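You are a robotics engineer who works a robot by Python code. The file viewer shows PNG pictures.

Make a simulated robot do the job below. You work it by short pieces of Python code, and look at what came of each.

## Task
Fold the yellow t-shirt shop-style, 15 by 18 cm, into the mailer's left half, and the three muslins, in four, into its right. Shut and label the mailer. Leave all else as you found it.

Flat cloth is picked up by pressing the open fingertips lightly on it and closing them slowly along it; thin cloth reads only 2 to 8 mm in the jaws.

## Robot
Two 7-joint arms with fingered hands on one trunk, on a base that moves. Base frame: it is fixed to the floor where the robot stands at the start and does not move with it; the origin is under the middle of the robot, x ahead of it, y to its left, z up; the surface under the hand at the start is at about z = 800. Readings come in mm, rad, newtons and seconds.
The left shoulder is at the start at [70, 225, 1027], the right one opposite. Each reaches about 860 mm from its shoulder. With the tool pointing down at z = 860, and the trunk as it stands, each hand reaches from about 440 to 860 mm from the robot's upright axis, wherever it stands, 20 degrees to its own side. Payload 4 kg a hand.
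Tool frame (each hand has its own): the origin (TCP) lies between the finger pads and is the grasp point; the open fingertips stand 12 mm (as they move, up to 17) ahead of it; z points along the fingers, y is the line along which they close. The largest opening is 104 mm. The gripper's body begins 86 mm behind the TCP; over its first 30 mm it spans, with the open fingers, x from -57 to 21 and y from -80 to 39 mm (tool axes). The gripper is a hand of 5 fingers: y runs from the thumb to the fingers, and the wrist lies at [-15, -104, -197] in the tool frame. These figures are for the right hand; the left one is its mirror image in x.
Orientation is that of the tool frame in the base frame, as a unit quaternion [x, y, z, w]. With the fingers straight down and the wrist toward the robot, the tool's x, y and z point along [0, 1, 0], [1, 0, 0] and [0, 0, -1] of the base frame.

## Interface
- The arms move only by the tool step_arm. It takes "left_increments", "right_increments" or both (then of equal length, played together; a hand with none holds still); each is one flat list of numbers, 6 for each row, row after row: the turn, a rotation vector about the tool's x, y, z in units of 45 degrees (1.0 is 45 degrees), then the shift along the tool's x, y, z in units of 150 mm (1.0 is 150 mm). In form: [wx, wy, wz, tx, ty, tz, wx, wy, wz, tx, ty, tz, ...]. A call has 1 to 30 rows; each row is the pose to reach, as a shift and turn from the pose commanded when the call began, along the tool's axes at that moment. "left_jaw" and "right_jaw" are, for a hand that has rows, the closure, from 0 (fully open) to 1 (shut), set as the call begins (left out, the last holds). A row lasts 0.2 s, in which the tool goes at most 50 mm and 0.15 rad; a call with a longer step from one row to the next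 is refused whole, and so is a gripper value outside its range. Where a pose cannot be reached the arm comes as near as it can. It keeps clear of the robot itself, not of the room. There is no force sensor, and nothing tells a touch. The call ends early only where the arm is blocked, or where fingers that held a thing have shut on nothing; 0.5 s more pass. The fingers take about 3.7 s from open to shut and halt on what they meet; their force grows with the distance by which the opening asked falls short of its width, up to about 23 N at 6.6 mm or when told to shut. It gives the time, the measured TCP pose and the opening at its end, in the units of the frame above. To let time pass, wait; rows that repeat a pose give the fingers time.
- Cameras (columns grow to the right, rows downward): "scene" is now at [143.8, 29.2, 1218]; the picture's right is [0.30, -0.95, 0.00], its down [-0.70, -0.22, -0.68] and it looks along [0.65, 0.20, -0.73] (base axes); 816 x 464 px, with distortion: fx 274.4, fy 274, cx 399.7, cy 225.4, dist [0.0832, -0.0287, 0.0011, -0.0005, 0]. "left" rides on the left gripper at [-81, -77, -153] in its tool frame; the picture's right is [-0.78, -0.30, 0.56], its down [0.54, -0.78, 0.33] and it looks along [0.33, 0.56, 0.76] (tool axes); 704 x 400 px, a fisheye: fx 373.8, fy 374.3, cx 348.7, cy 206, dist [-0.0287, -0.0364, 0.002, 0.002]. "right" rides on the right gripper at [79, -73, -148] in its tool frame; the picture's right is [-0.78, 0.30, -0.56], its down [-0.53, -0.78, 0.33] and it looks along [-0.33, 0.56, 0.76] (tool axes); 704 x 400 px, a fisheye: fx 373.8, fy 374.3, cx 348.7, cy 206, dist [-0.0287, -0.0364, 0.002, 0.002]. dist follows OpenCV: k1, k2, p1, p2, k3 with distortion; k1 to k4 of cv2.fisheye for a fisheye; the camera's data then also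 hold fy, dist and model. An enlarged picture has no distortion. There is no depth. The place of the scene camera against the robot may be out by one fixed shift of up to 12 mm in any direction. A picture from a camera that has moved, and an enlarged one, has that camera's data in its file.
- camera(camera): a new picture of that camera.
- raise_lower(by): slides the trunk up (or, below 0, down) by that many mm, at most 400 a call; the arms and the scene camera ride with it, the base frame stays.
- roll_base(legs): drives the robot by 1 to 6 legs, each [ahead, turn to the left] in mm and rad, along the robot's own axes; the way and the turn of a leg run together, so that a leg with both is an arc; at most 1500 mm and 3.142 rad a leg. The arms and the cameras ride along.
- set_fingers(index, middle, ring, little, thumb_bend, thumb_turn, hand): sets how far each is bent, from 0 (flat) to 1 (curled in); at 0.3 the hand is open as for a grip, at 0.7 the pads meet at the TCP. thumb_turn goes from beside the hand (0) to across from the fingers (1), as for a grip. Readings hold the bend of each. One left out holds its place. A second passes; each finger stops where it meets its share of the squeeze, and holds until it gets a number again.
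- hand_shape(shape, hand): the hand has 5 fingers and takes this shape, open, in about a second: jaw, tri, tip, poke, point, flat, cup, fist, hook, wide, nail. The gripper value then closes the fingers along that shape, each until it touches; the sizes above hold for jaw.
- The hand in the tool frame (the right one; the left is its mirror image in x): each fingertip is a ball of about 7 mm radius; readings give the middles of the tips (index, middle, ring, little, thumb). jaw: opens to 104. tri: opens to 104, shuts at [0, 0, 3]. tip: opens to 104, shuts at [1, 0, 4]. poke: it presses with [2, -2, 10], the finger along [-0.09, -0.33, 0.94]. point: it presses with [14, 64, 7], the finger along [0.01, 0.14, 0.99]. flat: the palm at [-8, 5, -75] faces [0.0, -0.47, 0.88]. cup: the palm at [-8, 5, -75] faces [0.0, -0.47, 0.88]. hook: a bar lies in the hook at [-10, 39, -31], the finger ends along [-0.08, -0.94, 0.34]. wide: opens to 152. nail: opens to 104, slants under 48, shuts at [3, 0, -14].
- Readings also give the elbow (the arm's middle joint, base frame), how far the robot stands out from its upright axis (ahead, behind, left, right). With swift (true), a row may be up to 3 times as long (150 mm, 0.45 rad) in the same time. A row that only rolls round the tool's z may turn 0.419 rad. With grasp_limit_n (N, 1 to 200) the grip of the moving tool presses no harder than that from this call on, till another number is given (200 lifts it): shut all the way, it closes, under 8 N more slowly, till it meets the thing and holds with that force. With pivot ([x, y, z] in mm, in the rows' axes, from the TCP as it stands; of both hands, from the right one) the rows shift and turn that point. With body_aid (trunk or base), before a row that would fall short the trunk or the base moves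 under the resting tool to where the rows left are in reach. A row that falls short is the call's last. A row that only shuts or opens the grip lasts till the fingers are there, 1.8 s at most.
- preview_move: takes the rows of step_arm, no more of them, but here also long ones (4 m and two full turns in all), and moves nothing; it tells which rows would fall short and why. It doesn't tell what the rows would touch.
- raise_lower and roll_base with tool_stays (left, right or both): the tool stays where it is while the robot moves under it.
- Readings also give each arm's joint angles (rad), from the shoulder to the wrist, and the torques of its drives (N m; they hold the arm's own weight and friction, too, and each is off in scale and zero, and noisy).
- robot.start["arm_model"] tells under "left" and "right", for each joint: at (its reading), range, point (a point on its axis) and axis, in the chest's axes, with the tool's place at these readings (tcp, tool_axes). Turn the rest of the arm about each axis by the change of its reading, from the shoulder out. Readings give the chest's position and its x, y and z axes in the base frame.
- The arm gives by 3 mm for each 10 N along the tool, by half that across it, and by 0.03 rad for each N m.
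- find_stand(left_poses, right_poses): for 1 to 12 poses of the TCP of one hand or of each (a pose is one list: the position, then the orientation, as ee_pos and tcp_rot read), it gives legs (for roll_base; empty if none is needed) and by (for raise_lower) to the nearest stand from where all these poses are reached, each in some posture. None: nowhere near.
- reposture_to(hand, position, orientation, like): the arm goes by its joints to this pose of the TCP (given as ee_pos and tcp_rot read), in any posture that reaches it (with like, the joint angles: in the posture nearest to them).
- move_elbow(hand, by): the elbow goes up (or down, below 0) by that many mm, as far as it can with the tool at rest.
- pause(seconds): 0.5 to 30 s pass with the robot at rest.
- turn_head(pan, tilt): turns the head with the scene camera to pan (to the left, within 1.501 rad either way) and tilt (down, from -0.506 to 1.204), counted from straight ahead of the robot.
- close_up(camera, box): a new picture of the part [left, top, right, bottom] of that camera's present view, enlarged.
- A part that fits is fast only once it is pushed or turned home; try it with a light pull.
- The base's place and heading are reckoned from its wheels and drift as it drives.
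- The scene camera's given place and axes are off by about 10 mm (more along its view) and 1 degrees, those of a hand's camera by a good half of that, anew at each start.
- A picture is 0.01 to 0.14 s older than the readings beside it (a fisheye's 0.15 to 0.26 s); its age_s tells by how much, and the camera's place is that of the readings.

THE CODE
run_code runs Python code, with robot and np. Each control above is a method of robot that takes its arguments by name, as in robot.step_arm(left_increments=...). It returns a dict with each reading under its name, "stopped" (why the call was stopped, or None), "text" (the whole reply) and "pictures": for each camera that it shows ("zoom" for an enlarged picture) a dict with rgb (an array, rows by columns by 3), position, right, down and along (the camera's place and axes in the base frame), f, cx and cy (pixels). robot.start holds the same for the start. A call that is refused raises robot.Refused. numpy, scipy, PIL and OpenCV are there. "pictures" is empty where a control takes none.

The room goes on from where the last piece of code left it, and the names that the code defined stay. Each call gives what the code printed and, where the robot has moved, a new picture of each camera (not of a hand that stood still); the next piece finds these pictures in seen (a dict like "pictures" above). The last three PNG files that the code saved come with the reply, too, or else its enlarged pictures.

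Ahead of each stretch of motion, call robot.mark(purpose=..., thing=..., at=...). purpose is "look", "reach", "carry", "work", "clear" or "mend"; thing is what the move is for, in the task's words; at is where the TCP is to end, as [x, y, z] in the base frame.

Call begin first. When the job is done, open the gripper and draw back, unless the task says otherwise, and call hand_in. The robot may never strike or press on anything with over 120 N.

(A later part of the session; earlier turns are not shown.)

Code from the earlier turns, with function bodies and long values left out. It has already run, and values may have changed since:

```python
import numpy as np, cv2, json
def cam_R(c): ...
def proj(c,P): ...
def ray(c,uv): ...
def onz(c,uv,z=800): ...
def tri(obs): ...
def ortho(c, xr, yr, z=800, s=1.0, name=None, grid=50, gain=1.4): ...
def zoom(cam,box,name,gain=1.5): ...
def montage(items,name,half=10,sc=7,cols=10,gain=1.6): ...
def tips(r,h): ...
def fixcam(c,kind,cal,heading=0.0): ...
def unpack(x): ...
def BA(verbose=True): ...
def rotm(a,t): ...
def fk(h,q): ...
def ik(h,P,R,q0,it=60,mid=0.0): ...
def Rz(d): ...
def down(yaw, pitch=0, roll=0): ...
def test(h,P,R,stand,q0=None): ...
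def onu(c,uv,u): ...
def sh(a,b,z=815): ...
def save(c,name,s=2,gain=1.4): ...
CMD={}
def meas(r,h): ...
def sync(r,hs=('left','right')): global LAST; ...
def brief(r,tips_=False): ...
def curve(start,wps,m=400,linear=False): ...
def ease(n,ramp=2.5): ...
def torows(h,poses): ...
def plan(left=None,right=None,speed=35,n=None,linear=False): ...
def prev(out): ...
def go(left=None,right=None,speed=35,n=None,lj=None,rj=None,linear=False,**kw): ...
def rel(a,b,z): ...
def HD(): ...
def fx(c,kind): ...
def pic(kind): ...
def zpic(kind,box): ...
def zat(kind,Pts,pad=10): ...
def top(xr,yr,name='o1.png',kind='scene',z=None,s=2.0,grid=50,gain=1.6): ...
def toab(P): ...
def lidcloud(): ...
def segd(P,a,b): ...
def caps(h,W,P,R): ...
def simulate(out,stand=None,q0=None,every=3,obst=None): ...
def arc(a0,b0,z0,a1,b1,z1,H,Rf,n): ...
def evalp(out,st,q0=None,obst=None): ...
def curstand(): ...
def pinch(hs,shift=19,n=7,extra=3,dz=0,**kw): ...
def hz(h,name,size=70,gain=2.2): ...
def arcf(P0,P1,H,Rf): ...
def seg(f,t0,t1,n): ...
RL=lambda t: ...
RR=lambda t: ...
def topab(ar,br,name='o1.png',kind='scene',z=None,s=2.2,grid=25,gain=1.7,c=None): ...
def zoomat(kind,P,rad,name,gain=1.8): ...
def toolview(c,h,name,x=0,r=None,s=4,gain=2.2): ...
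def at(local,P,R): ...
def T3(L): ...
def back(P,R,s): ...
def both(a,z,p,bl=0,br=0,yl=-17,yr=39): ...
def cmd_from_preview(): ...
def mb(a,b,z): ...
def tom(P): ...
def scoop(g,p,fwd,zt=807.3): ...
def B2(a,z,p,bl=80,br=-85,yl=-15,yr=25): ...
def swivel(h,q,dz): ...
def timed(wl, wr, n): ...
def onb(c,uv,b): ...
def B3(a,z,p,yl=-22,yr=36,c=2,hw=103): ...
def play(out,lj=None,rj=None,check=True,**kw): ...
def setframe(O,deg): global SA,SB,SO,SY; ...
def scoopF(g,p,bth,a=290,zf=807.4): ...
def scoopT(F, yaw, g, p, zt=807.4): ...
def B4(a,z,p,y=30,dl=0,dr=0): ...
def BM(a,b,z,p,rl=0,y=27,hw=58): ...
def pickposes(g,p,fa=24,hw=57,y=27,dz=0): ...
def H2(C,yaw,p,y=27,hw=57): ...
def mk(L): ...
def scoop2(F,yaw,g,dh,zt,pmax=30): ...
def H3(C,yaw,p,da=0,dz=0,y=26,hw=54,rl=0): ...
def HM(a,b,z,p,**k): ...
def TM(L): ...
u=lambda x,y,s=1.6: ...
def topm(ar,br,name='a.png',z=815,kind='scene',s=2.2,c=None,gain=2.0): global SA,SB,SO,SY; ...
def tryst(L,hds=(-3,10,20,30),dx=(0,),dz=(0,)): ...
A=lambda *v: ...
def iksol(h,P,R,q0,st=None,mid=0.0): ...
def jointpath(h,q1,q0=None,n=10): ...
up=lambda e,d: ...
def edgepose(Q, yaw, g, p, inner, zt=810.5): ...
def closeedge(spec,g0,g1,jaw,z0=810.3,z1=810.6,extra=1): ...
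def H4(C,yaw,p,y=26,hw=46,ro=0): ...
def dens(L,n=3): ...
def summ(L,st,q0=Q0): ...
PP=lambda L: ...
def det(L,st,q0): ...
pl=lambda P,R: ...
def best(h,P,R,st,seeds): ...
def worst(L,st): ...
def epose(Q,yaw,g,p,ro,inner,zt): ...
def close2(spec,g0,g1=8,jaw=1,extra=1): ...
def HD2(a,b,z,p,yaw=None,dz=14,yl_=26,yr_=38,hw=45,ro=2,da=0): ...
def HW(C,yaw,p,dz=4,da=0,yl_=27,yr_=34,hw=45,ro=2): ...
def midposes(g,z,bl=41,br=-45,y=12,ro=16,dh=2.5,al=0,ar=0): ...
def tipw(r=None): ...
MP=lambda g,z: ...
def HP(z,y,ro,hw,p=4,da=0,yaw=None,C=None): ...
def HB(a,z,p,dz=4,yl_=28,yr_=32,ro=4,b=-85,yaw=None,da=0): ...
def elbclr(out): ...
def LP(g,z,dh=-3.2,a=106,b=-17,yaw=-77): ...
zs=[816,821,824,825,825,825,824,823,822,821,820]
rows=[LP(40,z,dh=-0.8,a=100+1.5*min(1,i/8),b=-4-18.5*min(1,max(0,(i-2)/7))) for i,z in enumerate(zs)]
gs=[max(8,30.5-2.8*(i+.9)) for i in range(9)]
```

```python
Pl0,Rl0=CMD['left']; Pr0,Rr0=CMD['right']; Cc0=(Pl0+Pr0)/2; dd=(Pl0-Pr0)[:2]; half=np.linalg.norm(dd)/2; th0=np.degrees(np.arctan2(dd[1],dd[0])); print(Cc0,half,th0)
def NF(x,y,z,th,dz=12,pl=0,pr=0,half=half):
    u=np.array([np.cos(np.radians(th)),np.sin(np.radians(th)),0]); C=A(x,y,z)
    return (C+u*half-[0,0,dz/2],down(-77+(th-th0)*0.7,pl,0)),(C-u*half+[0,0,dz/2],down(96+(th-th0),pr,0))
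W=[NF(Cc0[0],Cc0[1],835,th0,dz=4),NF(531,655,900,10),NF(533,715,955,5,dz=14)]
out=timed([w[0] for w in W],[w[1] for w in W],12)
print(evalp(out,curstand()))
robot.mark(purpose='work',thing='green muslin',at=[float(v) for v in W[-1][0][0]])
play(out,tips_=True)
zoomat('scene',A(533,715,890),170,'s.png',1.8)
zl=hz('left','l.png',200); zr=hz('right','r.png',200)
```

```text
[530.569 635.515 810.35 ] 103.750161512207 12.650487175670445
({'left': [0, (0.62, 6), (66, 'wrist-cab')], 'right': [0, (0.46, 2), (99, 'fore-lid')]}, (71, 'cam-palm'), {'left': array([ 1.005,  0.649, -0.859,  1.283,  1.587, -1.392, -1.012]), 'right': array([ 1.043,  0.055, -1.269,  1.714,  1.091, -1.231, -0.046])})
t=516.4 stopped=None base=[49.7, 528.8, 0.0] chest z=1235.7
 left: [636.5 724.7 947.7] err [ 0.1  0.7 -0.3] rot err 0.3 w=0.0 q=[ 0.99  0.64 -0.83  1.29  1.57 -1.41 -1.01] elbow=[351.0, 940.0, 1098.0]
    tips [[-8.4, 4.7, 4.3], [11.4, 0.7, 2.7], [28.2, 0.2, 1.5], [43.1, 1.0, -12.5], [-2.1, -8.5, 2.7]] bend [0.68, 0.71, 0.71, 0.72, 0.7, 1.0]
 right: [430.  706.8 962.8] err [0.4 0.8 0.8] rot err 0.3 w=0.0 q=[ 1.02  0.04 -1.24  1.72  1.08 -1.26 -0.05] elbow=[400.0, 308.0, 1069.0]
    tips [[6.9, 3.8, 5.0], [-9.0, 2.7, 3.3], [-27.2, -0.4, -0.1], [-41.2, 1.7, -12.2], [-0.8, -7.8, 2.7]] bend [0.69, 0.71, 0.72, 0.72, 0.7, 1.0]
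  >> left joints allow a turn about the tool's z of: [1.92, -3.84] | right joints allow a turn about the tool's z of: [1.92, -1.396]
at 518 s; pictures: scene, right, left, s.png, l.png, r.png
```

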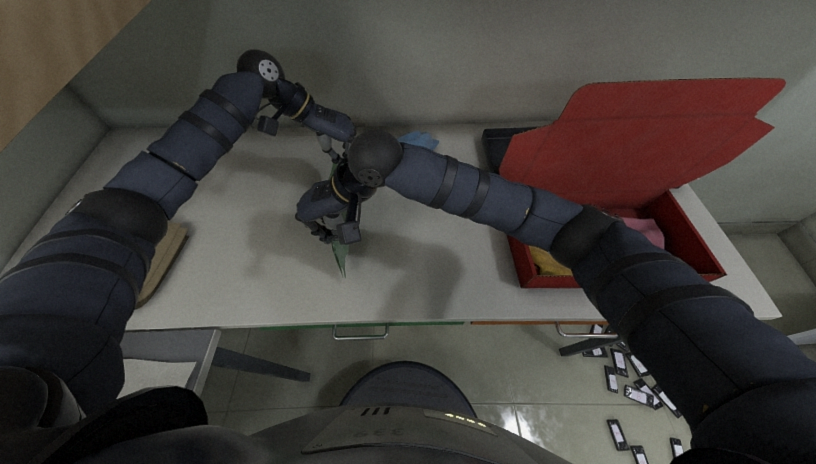

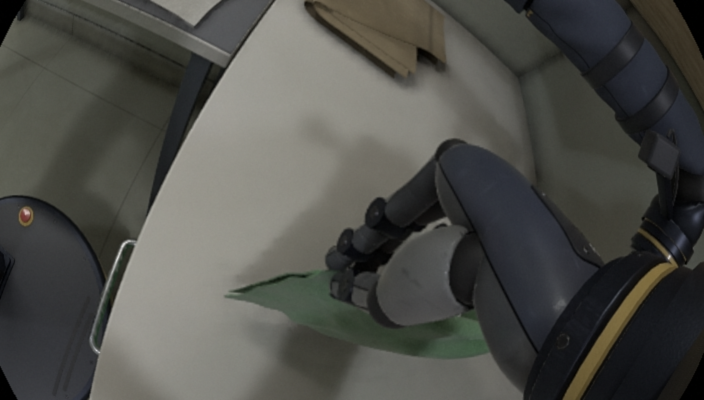

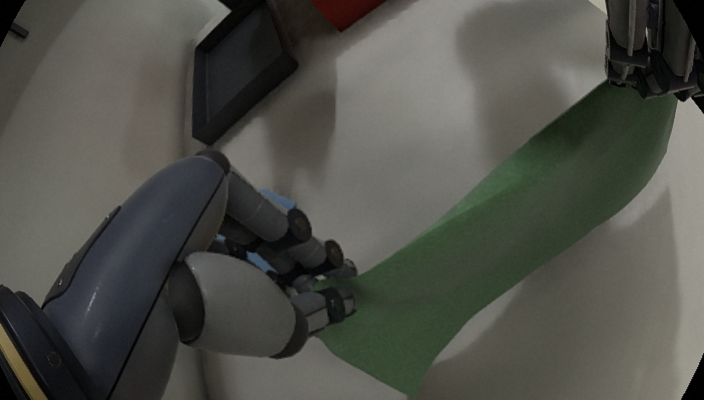

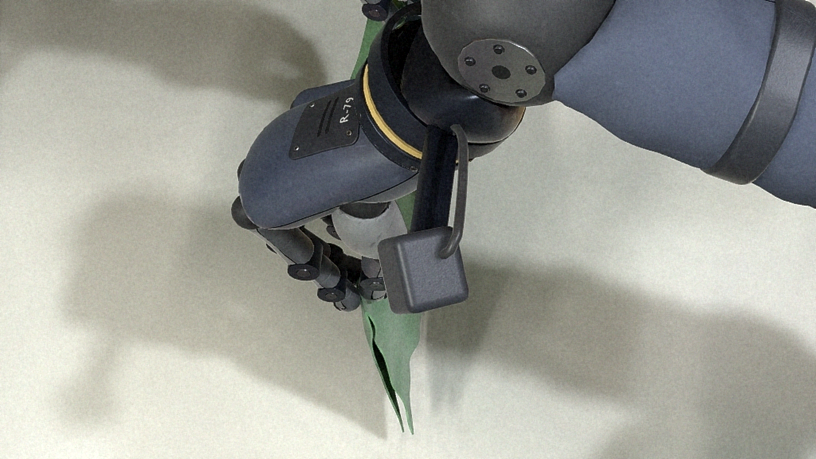

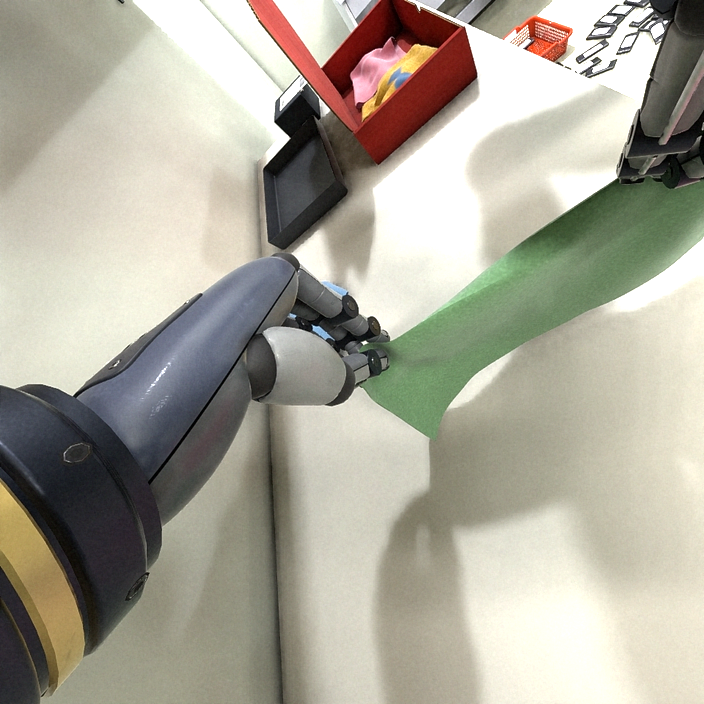

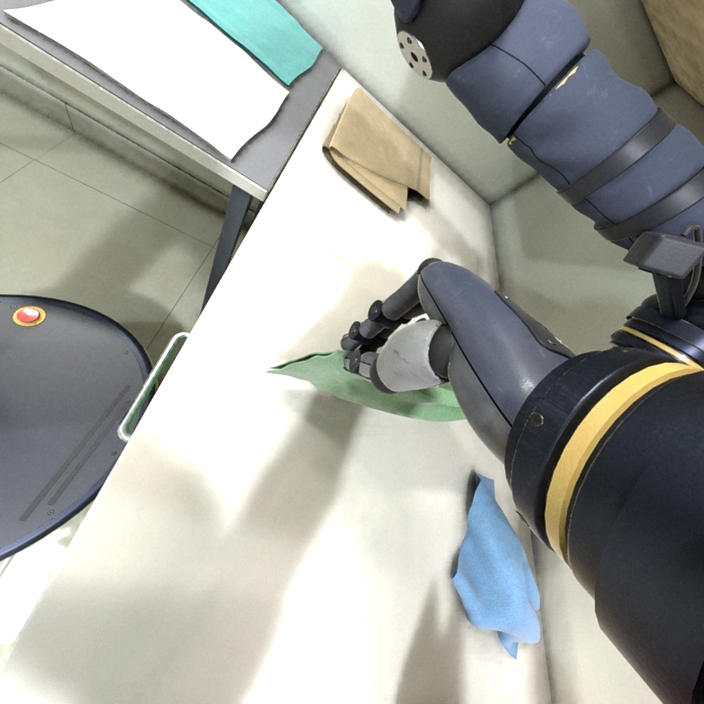

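```python
W=[NF(533,690,932,5,dz=12),NF(533,650,908,4,dz=12),NF(533,600,890,3,dz=10),NF(533,555,865,3,dz=8),NF(533,515,834,3,dz=2)]
out=timed([w[0] for w in W],[w[1] for w in W],15)
print(evalp(out,curstand()))
play(out,tips_=True)
c=top((350,740),(430,730),'o1.png',s=2.0)
zl=hz('left','l.png',200); zr=hz('right','r.png',200)
```

```text
({'left': [0, (0.61, 2), (70, 'wrist-cab')], 'right': [0, (0.46, 2), (117, 'fore-lid')]}, (72, 'cam-palm'), {'left': array([ 0.958,  0.208, -1.059,  1.018,  1.385, -1.098, -0.928]), 'right': array([ 0.784,  0.647, -1.298,  1.942,  1.139, -0.957, -0.371])})
t=521.2 stopped=None base=[49.7, 528.8, 0.0] chest z=1236.3
 left: [637.1 521.1 832.8] err [ 0.5  0.7 -0.2] rot err 0.2 w=0.0 q=[ 0.94  0.2  -1.01  1.02  1.34 -1.12 -0.94] elbow=[385.0, 802.0, 1051.0]
    tips [[-8.4, 4.7, 4.3], [11.4, 0.7, 2.7], [28.2, 0.2, 1.5], [43.1, 1.0, -12.5], [-2.1, -8.5, 2.7]] bend [0.68, 0.71, 0.71, 0.72, 0.7, 1.0]
 right: [429.7 509.8 834.8] err [ 0.3  0.2 -0.2] rot err 0.2 w=0.0 q=[ 0.74  0.64 -1.25  1.94  1.13 -0.99 -0.4 ] elbow=[306.0, 123.0, 1037.0]
    tips [[6.9, 3.8, 5.0], [-9.0, 2.7, 3.3], [-27.2, -0.4, -0.1], [-41.2, 1.7, -12.2], [-0.8, -7.8, 2.7]] bend [0.68, 0.71, 0.72, 0.72, 0.7, 1.0]
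  >> left joints allow a turn about the tool's z of: [0.524, -2.443] | right joints allow a turn about the tool's z of: [2.269, -3.142]
at 521 s; pictures: scene, right, left, o1.png, l.png, r.png
```

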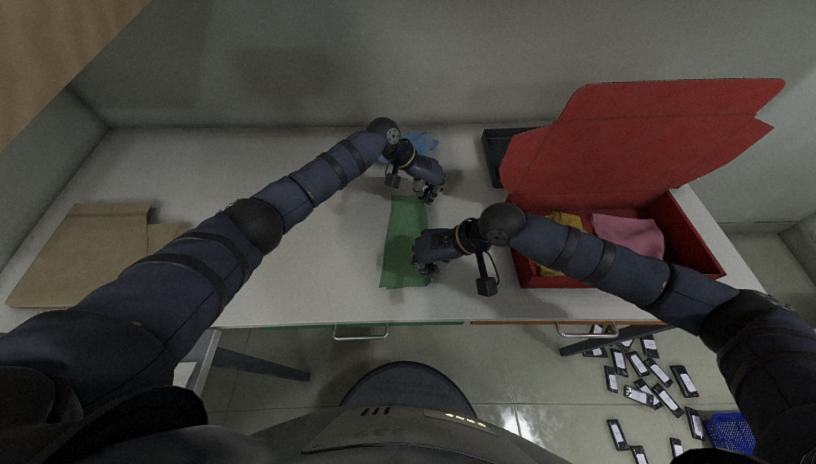

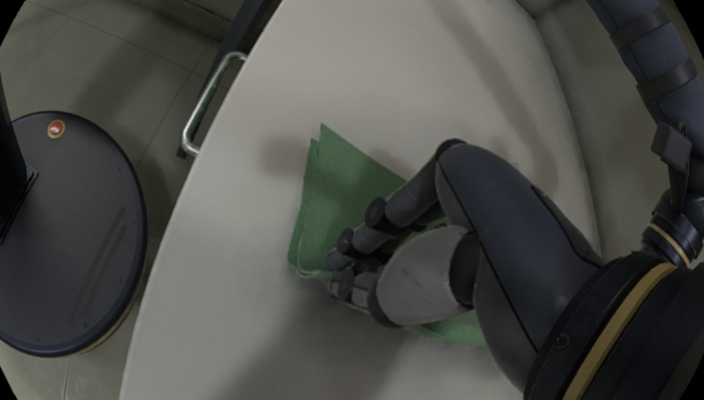

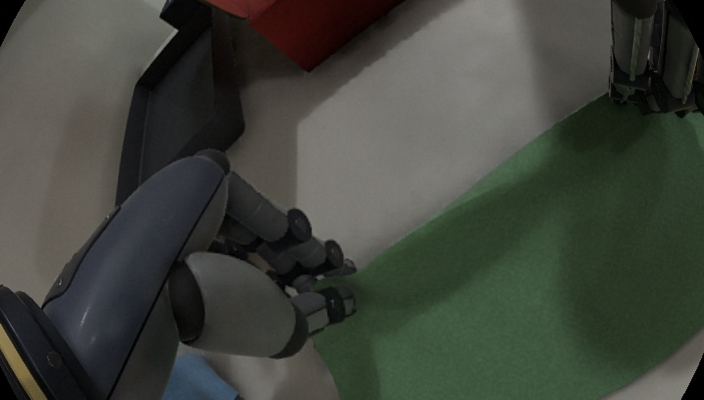

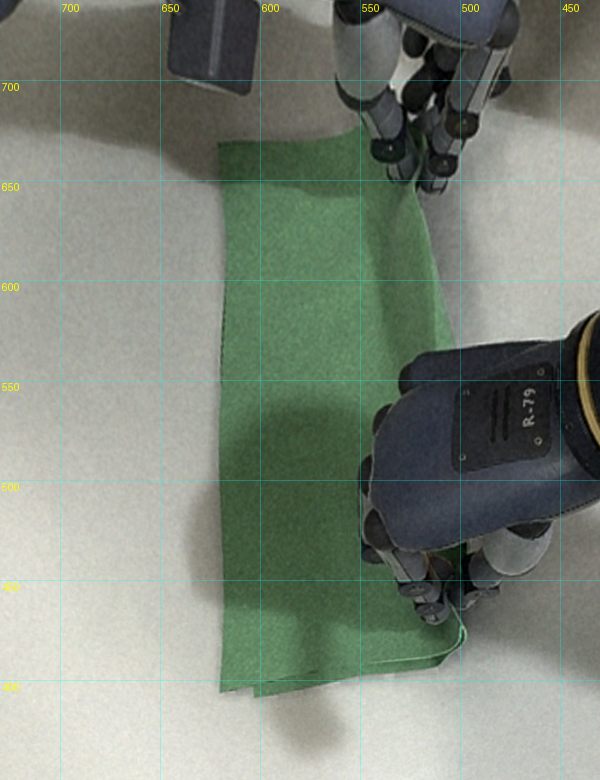

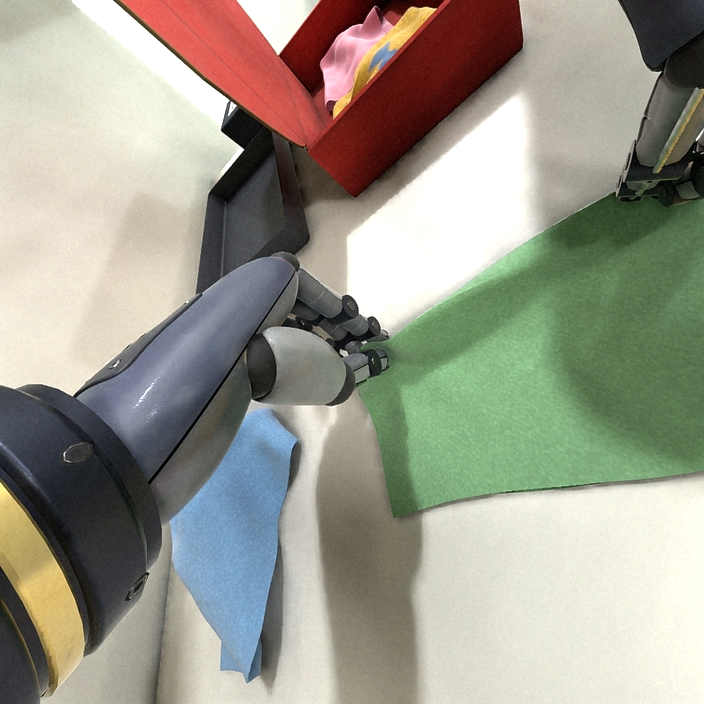

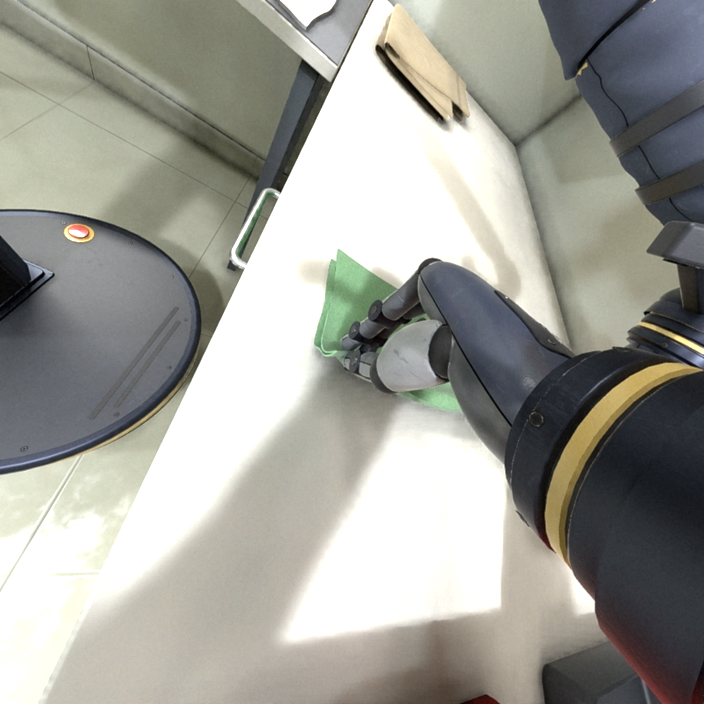

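```python
W=[NF(533,505,832,3,dz=0,pl=-10,pr=18)]
out=timed([w[0] for w in W],[w[1] for w in W],4); play(out,show=False)
robot.mark(purpose='clear',thing='green muslin',at=[637,490,870])
rows=[NF(533,y,z,3,dz=0,pl=-10,pr=18) for y,z in ((505,832),(504,832),(501,833),(496,834),(489,836),(481,840),(475,848),(473,858),(473,866))]
o=mk(rows); print(evalp(o,curstand())[:2])
play(o,lj=0.55,rj=0.55,tips_=True)
c=top((350,740),(430,730),'o1.png',s=2.0)
zl=hz('left','l.png',200); zr=hz('right','r.png',200)
```

```text
({'left': [0, (0.44, 2), (53, 'palm-lid')], 'right': [0, (0.53, 4), (57, 'wrist-lid')]}, (85, 'cam-palm'))
t=525.6 stopped=None base=[49.7, 528.8, 0.0] chest z=1236.0
 left: [637.  479.  865.9] err [ 0.4  0.6 -0.1] rot err 0.3 w=46.5 q=[ 1.07  0.05 -1.12  0.94  1.24 -1.22 -0.75] elbow=[410.0, 754.0, 1086.0]
    tips [[-5.4, 29.9, 4.4], [11.1, 29.9, 4.8], [28.7, 31.0, 0.3], [42.1, 34.0, -11.5], [-0.5, -32.3, 3.0]] bend [0.52, 0.52, 0.52, 0.52, 0.52, 1.0]
 right: [429.1 468.1 866. ] err [-0.3  0.5  0. ] rot err 0.1 w=45.5 q=[ 0.62  0.89 -1.12  1.98  1.6  -0.71 -0.87] elbow=[250.0, 59.0, 1060.0]
    tips [[6.1, 29.7, 4.0], [-10.4, 30.0, 4.1], [-27.2, 31.3, 0.3], [-42.3, 33.3, -12.0], [-0.3, -31.7, 3.0]] bend [0.52, 0.52, 0.52, 0.52, 0.54, 1.0]
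  >> left joints allow a turn about the tool's z of: [0.349, -2.094] | right joints allow a turn about the tool's z of: [2.443, -4.014]
at 526 s; pictures: scene, right, left, o1.png, l.png, r.png
```

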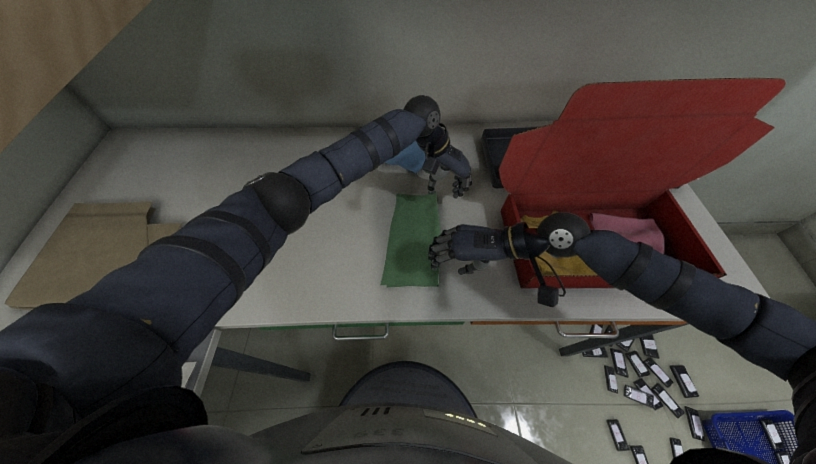

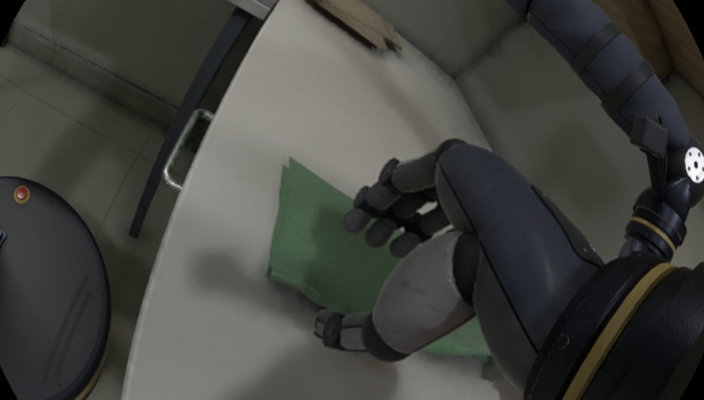

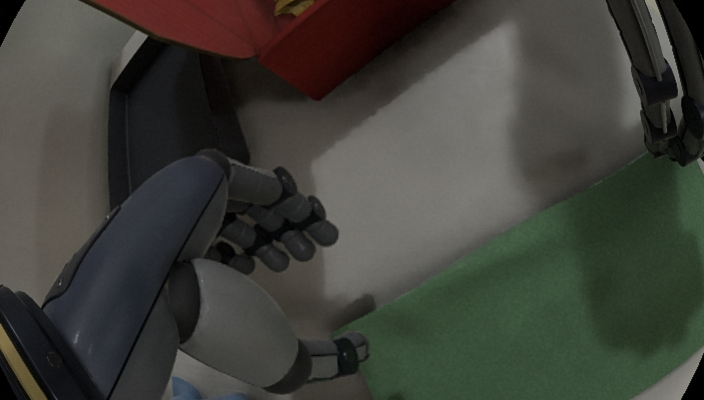

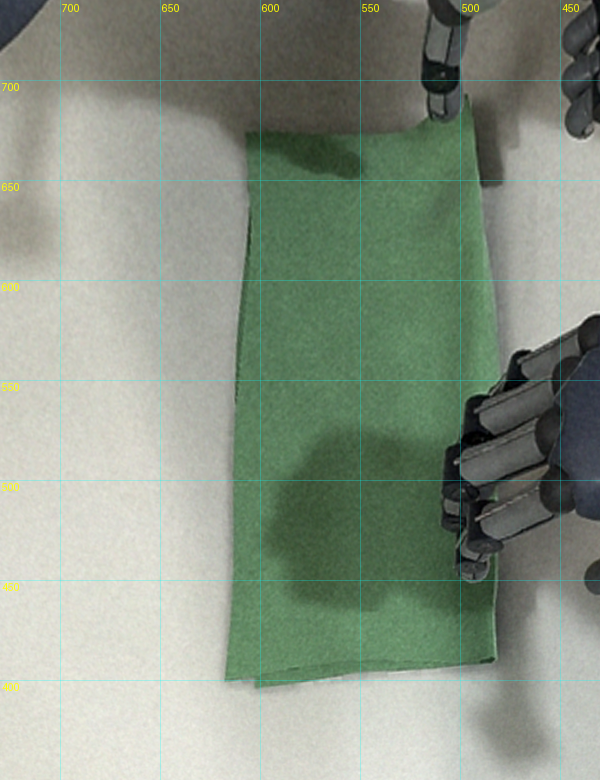

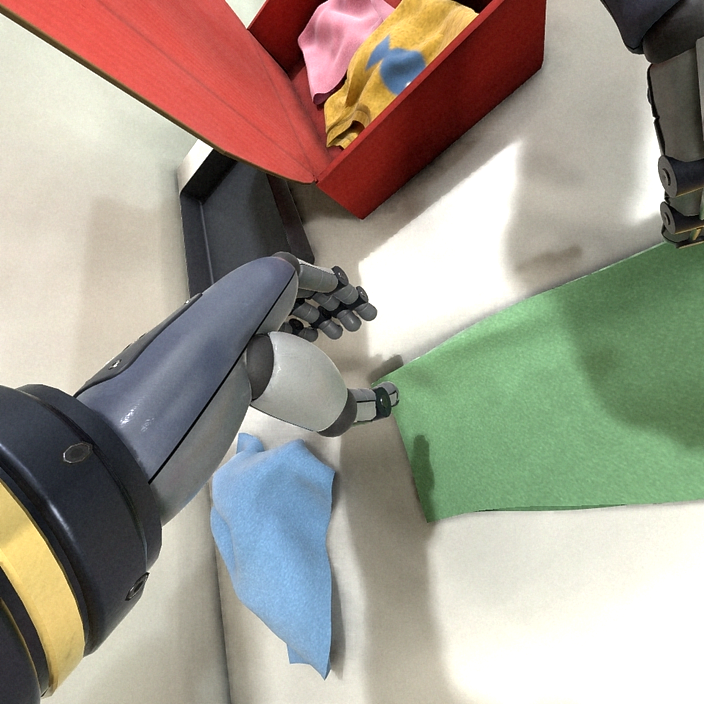

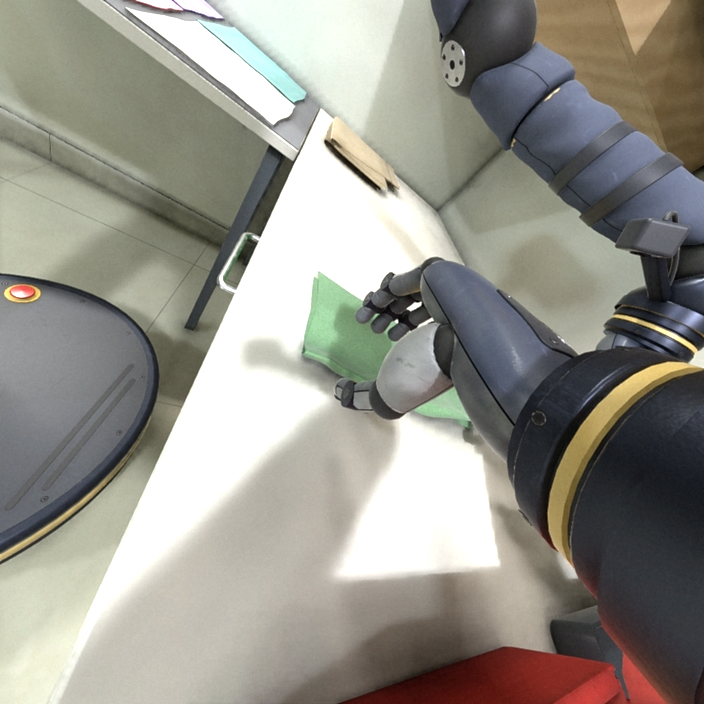

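```python
setframe(A(538,546.5,0),0)
def MP(g,z,p=3.5,bl=40,br=-44,a=0,y=14,ro=16): return midposes(g,z,bl=bl,br=br,y=y,ro=ro,dh=2*g*np.sin(np.radians(p)),al=a,ar=a)
L=MP(30.5,835)
out=plan(left=[(A(600,560,890),down(-55,0,-6)),up(L[0],22),L[0]],right=[(A(475,465,888),down(52,10,8)),up(L[1],22),L[1]],speed=26)
res=evalp(out,curstand()); print(res)
robot.mark(purpose='reach',thing='green muslin',at=[float(v) for v in MP(30.5,814)[0][0]])
if res[1][0]>0: play(out,tips_=True)
c=topab((-170,170),(-130,130),'o1.png',s=2.2)
```

```text
({'left': [0, (0.47, 2), (56, 'palm-lid')], 'right': [0, (0.43, 4), (75, 'wrist-lid')]}, (8, 'cam-cam'), {'left': array([ 0.458,  0.594, -0.911,  1.911,  0.423, -1.005,  0.858]), 'right': array([ 0.475,  0.508, -0.939,  1.884,  0.366, -1.048,  0.884])})
t=529.5 stopped=None base=[49.7, 528.8, 0.0] chest z=1236.3
 left: [538.4 588.  835.4] err [0.4 0.5 0.4] rot err 0.3 w=46.5 q=[ 0.42  0.56 -0.85  1.91  0.42 -1.02  0.8 ] elbow=[243.0, 918.0, 979.0]
    tips [[-5.4, 29.9, 4.4], [11.1, 29.9, 4.8], [28.7, 31.0, 0.3], [42.1, 34.0, -11.5], [-0.5, -32.3, 3.0]] bend [0.52, 0.52, 0.52, 0.52, 0.52, 1.0]
 right: [538.3 501.9 835.3] err [0.3 0.4 0.3] rot err 0.2 w=45.5 q=[ 0.47  0.5  -0.93  1.88  0.36 -1.05  0.88] elbow=[260.0, 159.0, 977.0]
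    tips [[6.1, 29.7, 4.0], [-10.4, 30.0, 4.1], [-27.2, 31.3, 0.3], [-42.3, 33.3, -12.0], [-0.3, -31.7, 3.0]] bend [0.52, 0.52, 0.52, 0.52, 0.54, 1.0]
  >> left joints allow a turn about the tool's z of: [3.665, -1.396] | right joints allow a turn about the tool's z of: [1.396, -3.665]
at 530 s; pictures: scene, right, left, o1.png
```

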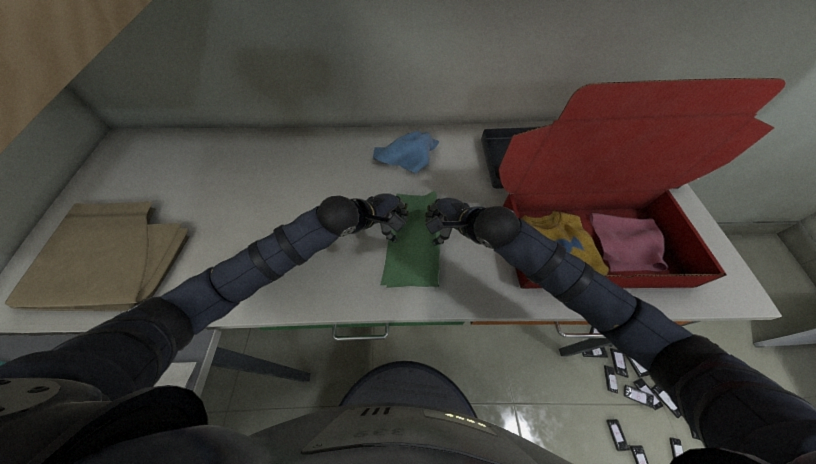

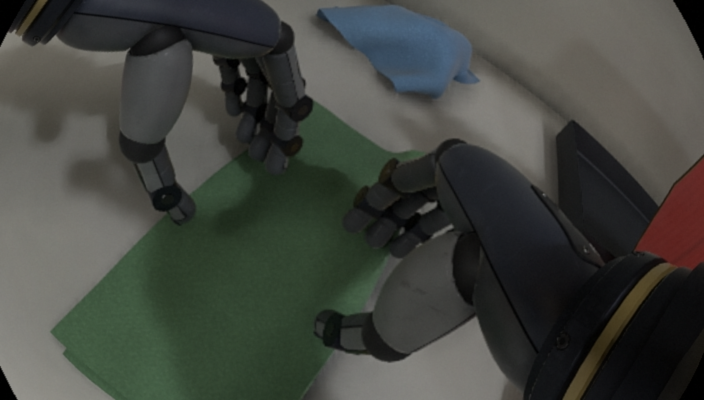

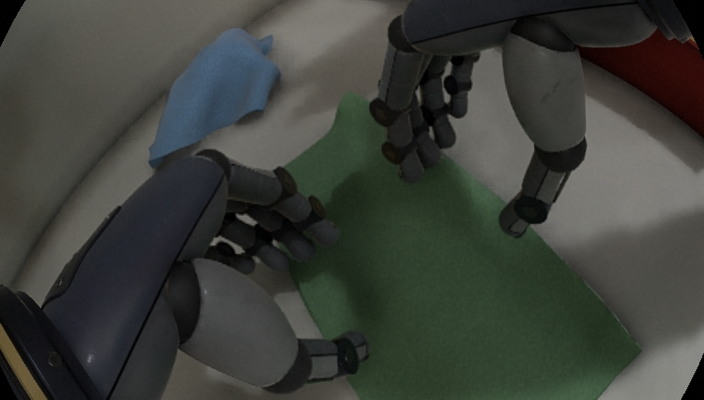

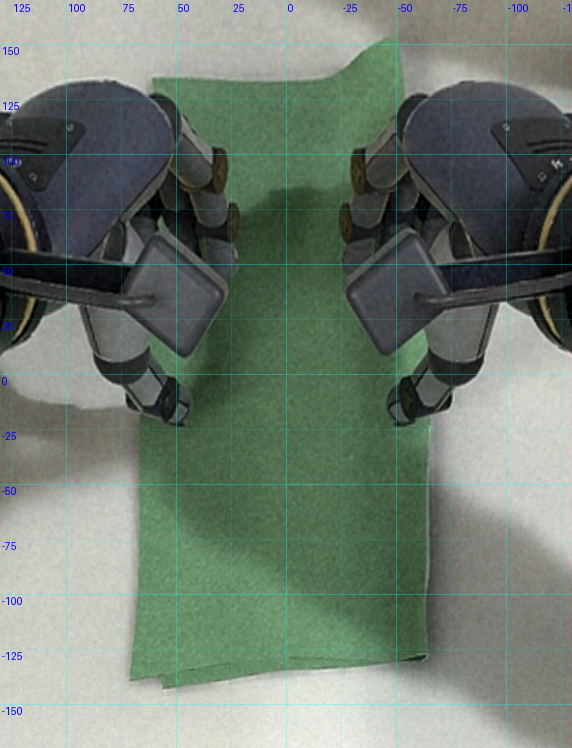

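```python
def MP(g,z,p=3.6,bl=40,br=-43,al=-3.5,ar=0.5,y=14,ro=16): return midposes(g,z,bl=bl,br=br,y=y,ro=ro,dh=2*g*np.sin(np.radians(p)),al=al,ar=ar)
L=MP(30.5,813.0)
go(left=[L[0]],right=[L[1]],n=4,tips_=True); tipw()
hz('left','l.png',100); hz('right','r.png',100)
```

```text
t=530.8 stopped=None base=[49.7, 528.8, 0.0] chest z=1236.5
 left: [535.1 588.  815.7] err [0.6 0.5 2.7] rot err 0.5 w=46.9 q=[ 0.39  0.56 -0.86  1.87  0.4  -0.97  0.79] elbow=[236.0, 916.0, 975.0]
    tips [[-5.4, 29.9, 4.4], [11.1, 29.9, 4.8], [28.7, 31.0, 0.3], [42.1, 34.0, -11.5], [-0.5, -32.3, 3.0]] bend [0.52, 0.52, 0.52, 0.52, 0.52, 1.0]
 right: [538.7 503.2 814.8] err [0.2 0.7 1.8] rot err 0.2 w=45.5 q=[ 0.45  0.49 -0.94  1.83  0.34 -1.    0.87] elbow=[254.0, 163.0, 972.0]
    tips [[6.1, 29.7, 4.0], [-10.4, 30.0, 4.1], [-27.2, 31.3, 0.3], [-42.3, 33.3, -12.0], [1.2, -31.8, 2.1]] bend [0.52, 0.52, 0.52, 0.52, 0.54, 1.0]
  >> left joints allow a turn about the tool's z of: [3.491, -1.571] | right joints allow a turn about the tool's z of: [1.571, -0.698]
left [[562.6, 574.3, 814.8], [566.8, 589.5, 809.9], [572.4, 606.8, 809.5], [578.9, 621.8, 817.4], [503.7, 594.7, 810.9]]
right [[565.9, 517.1, 814.5], [570.3, 501.9, 809.9], [575.7, 485.5, 809.0], [581.5, 468.5, 816.8], [507.6, 497.3, 811.1]]
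at 531 s; pictures: scene, right, left, l.png, r.png
```

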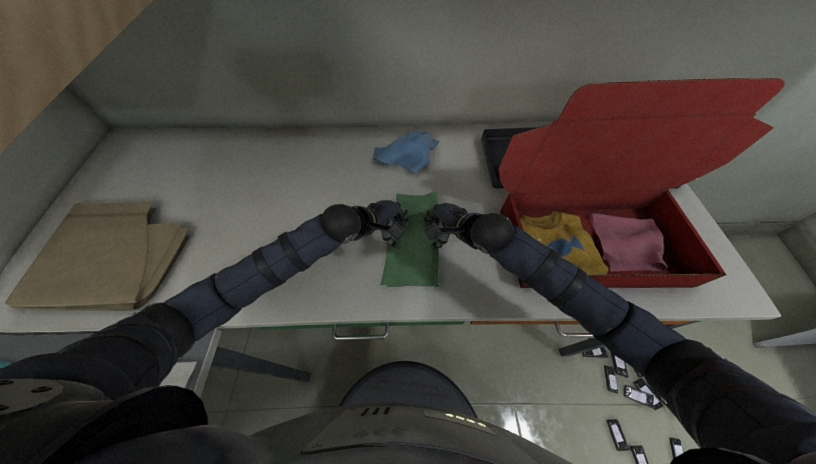

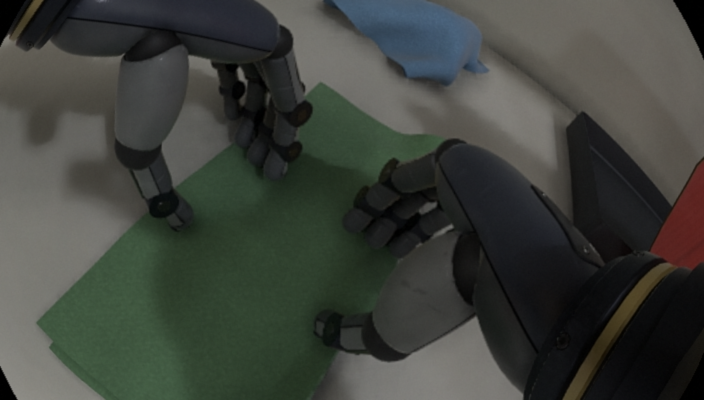

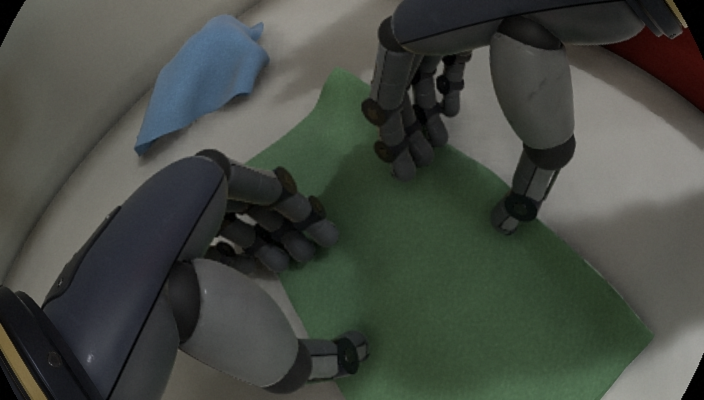

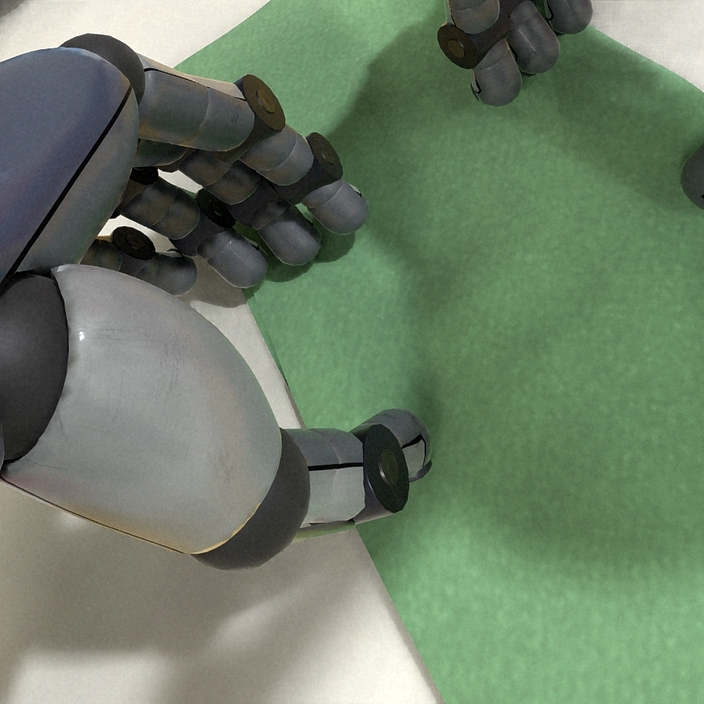

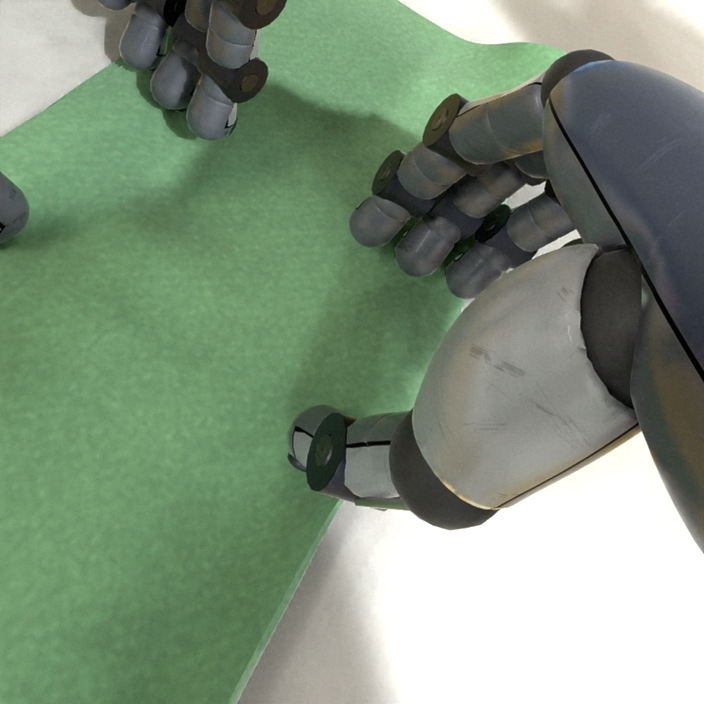

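```python
play({'left':[up(L[0],-0.2)]*9,'right':[up(L[1],-0.8)]*9},lj=1,rj=1,tips_=True)
c=topab((-170,170),(-130,130),'o1.png',s=2.2)
hz('left','l.png',120); hz('right','r.png',120)
```

```text
t=534.9 stopped=None base=[49.7, 528.8, 0.0] chest z=1236.4
 left: [535.2 586.4 816.7] err [ 0.7 -1.1  3.9] rot err 0.3 w=0.0 q=[ 0.38  0.55 -0.86  1.87  0.39 -0.97  0.8 ] elbow=[235.0, 915.0, 973.0]
    tips [[-6.7, 5.5, 4.7], [10.8, 3.5, 3.7], [25.6, -2.9, -1.5], [42.6, 2.0, -12.3], [-1.4, -7.3, 3.8]] bend [0.68, 0.71, 0.73, 0.72, 0.7, 1.0]
 right: [538.5 505.8 816.1] err [-0.   3.3  3.9] rot err 0.2 w=0.0 q=[ 0.45  0.49 -0.94  1.83  0.34 -0.99  0.87] elbow=[254.0, 164.0, 972.0]
    tips [[7.9, 3.0, 3.8], [-12.3, 3.6, 3.9], [-26.8, -3.3, -1.8], [-42.7, 1.8, -12.1], [0.7, -9.8, 3.1]] bend [0.7, 0.71, 0.73, 0.72, 0.69, 1.0]
  >> left joints allow a turn about the tool's z of: [3.491, -1.571] | right joints allow a turn about the tool's z of: [1.571, -0.698]
at 535 s; pictures: scene, right, left, o1.png, l.png, r.png
```

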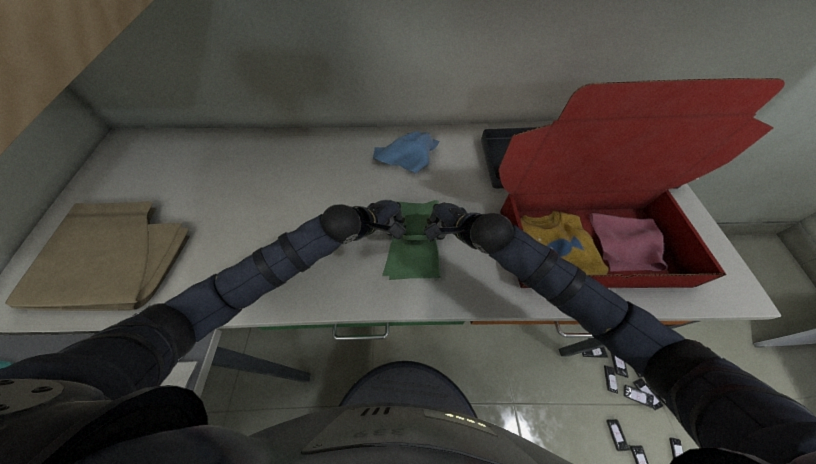

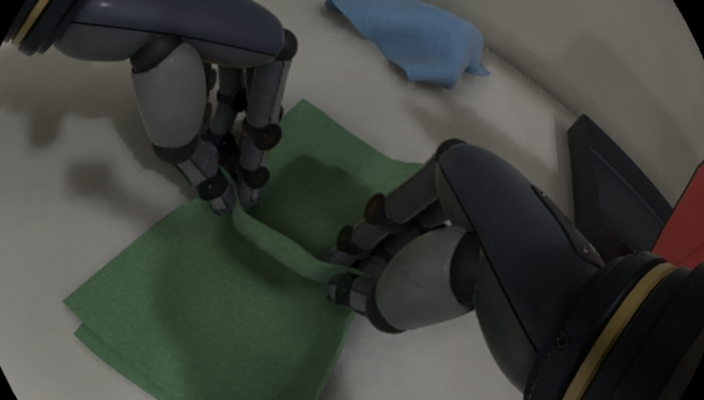

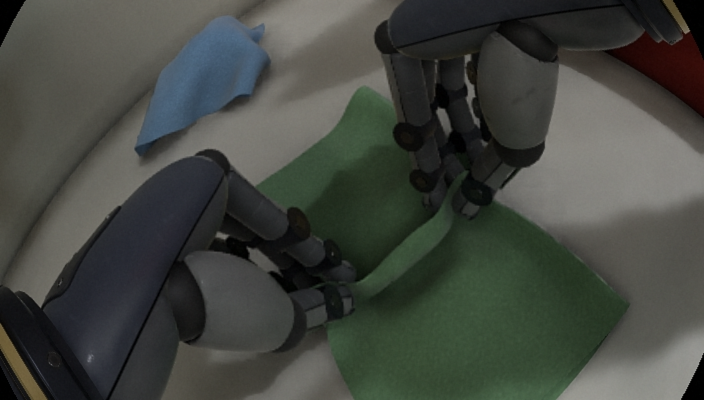

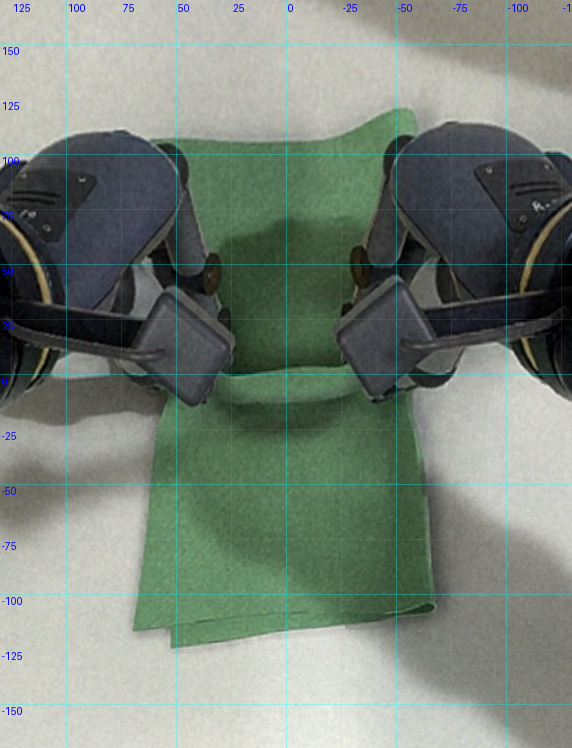

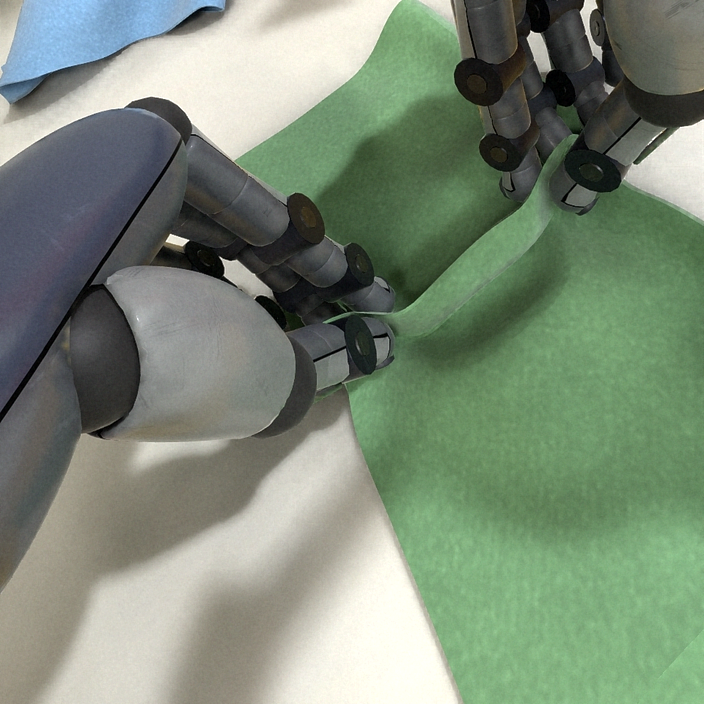

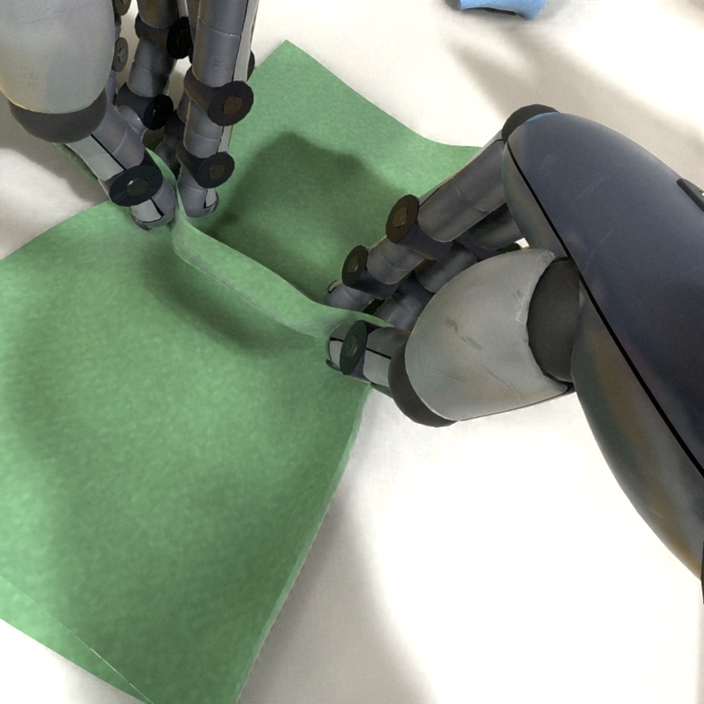

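```python
C0=(CMD['left'][0]+CMD['right'][0])/2*[1,1,0]; print(C0)
W=[HP(835,14,15,42.8,yaw=1),HP(880,17,12,43.2,yaw=0),HP(935,22,8,43.2,p=10,yaw=-2,C=C0+[2,-8,0])]
robot.mark(purpose='work',thing='green muslin',at=[float(v) for v in W[-1][0][0]])
out=timed([w[0] for w in W],[w[1] for w in W],10)
print(evalp(out,curstand())[:2])
play(out,tips_=True)
zoomat('scene',C0+[0,0,880],130,'s.png',1.8)
hz('left','l.png',180); hz('right','r.png',180)
```

```text
[536.529 545.      0.   ]
({'left': [0, (0.41, 4), (143, 'upper-cab')], 'right': [0, (0.4, 4), (77, 'fore-lid')]}, (-3, 'cam-cam'))
t=537.3 stopped=None base=[49.7, 528.8, 0.0] chest z=1236.2
 left: [539.4 578.5 934.8] err [-0.6 -1.7 -0.2] rot err 0.3 w=0.0 q=[ 0.58  0.59 -0.86  2.1   0.48 -1.21  0.7 ] elbow=[281.0, 925.0, 1007.0]
    tips [[-7.3, 5.4, 5.2], [10.8, 3.5, 3.7], [25.6, -2.9, -1.5], [42.6, 2.0, -12.3], [-1.4, -7.3, 3.8]] bend [0.68, 0.71, 0.73, 0.72, 0.7, 1.0]
 right: [537.  496.5 934.8] err [-0.   2.7 -0.2] rot err 0.5 w=0.0 q=[ 0.61  0.54 -0.92  2.11  0.39 -1.26  0.82] elbow=[291.0, 147.0, 1005.0]
    tips [[7.0, 4.0, 4.9], [-12.3, 3.6, 3.9], [-26.8, -3.3, -1.8], [-42.7, 1.8, -12.1], [1.2, -9.4, 2.8]] bend [0.67, 0.7, 0.73, 0.72, 0.69, 1.0]
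  >> left joints allow a turn about the tool's z of: [3.84, -1.047] | right joints allow a turn about the tool's z of: [1.047, -3.84]
at 538 s; pictures: scene, right, left, s.png, l.png, r.png
```

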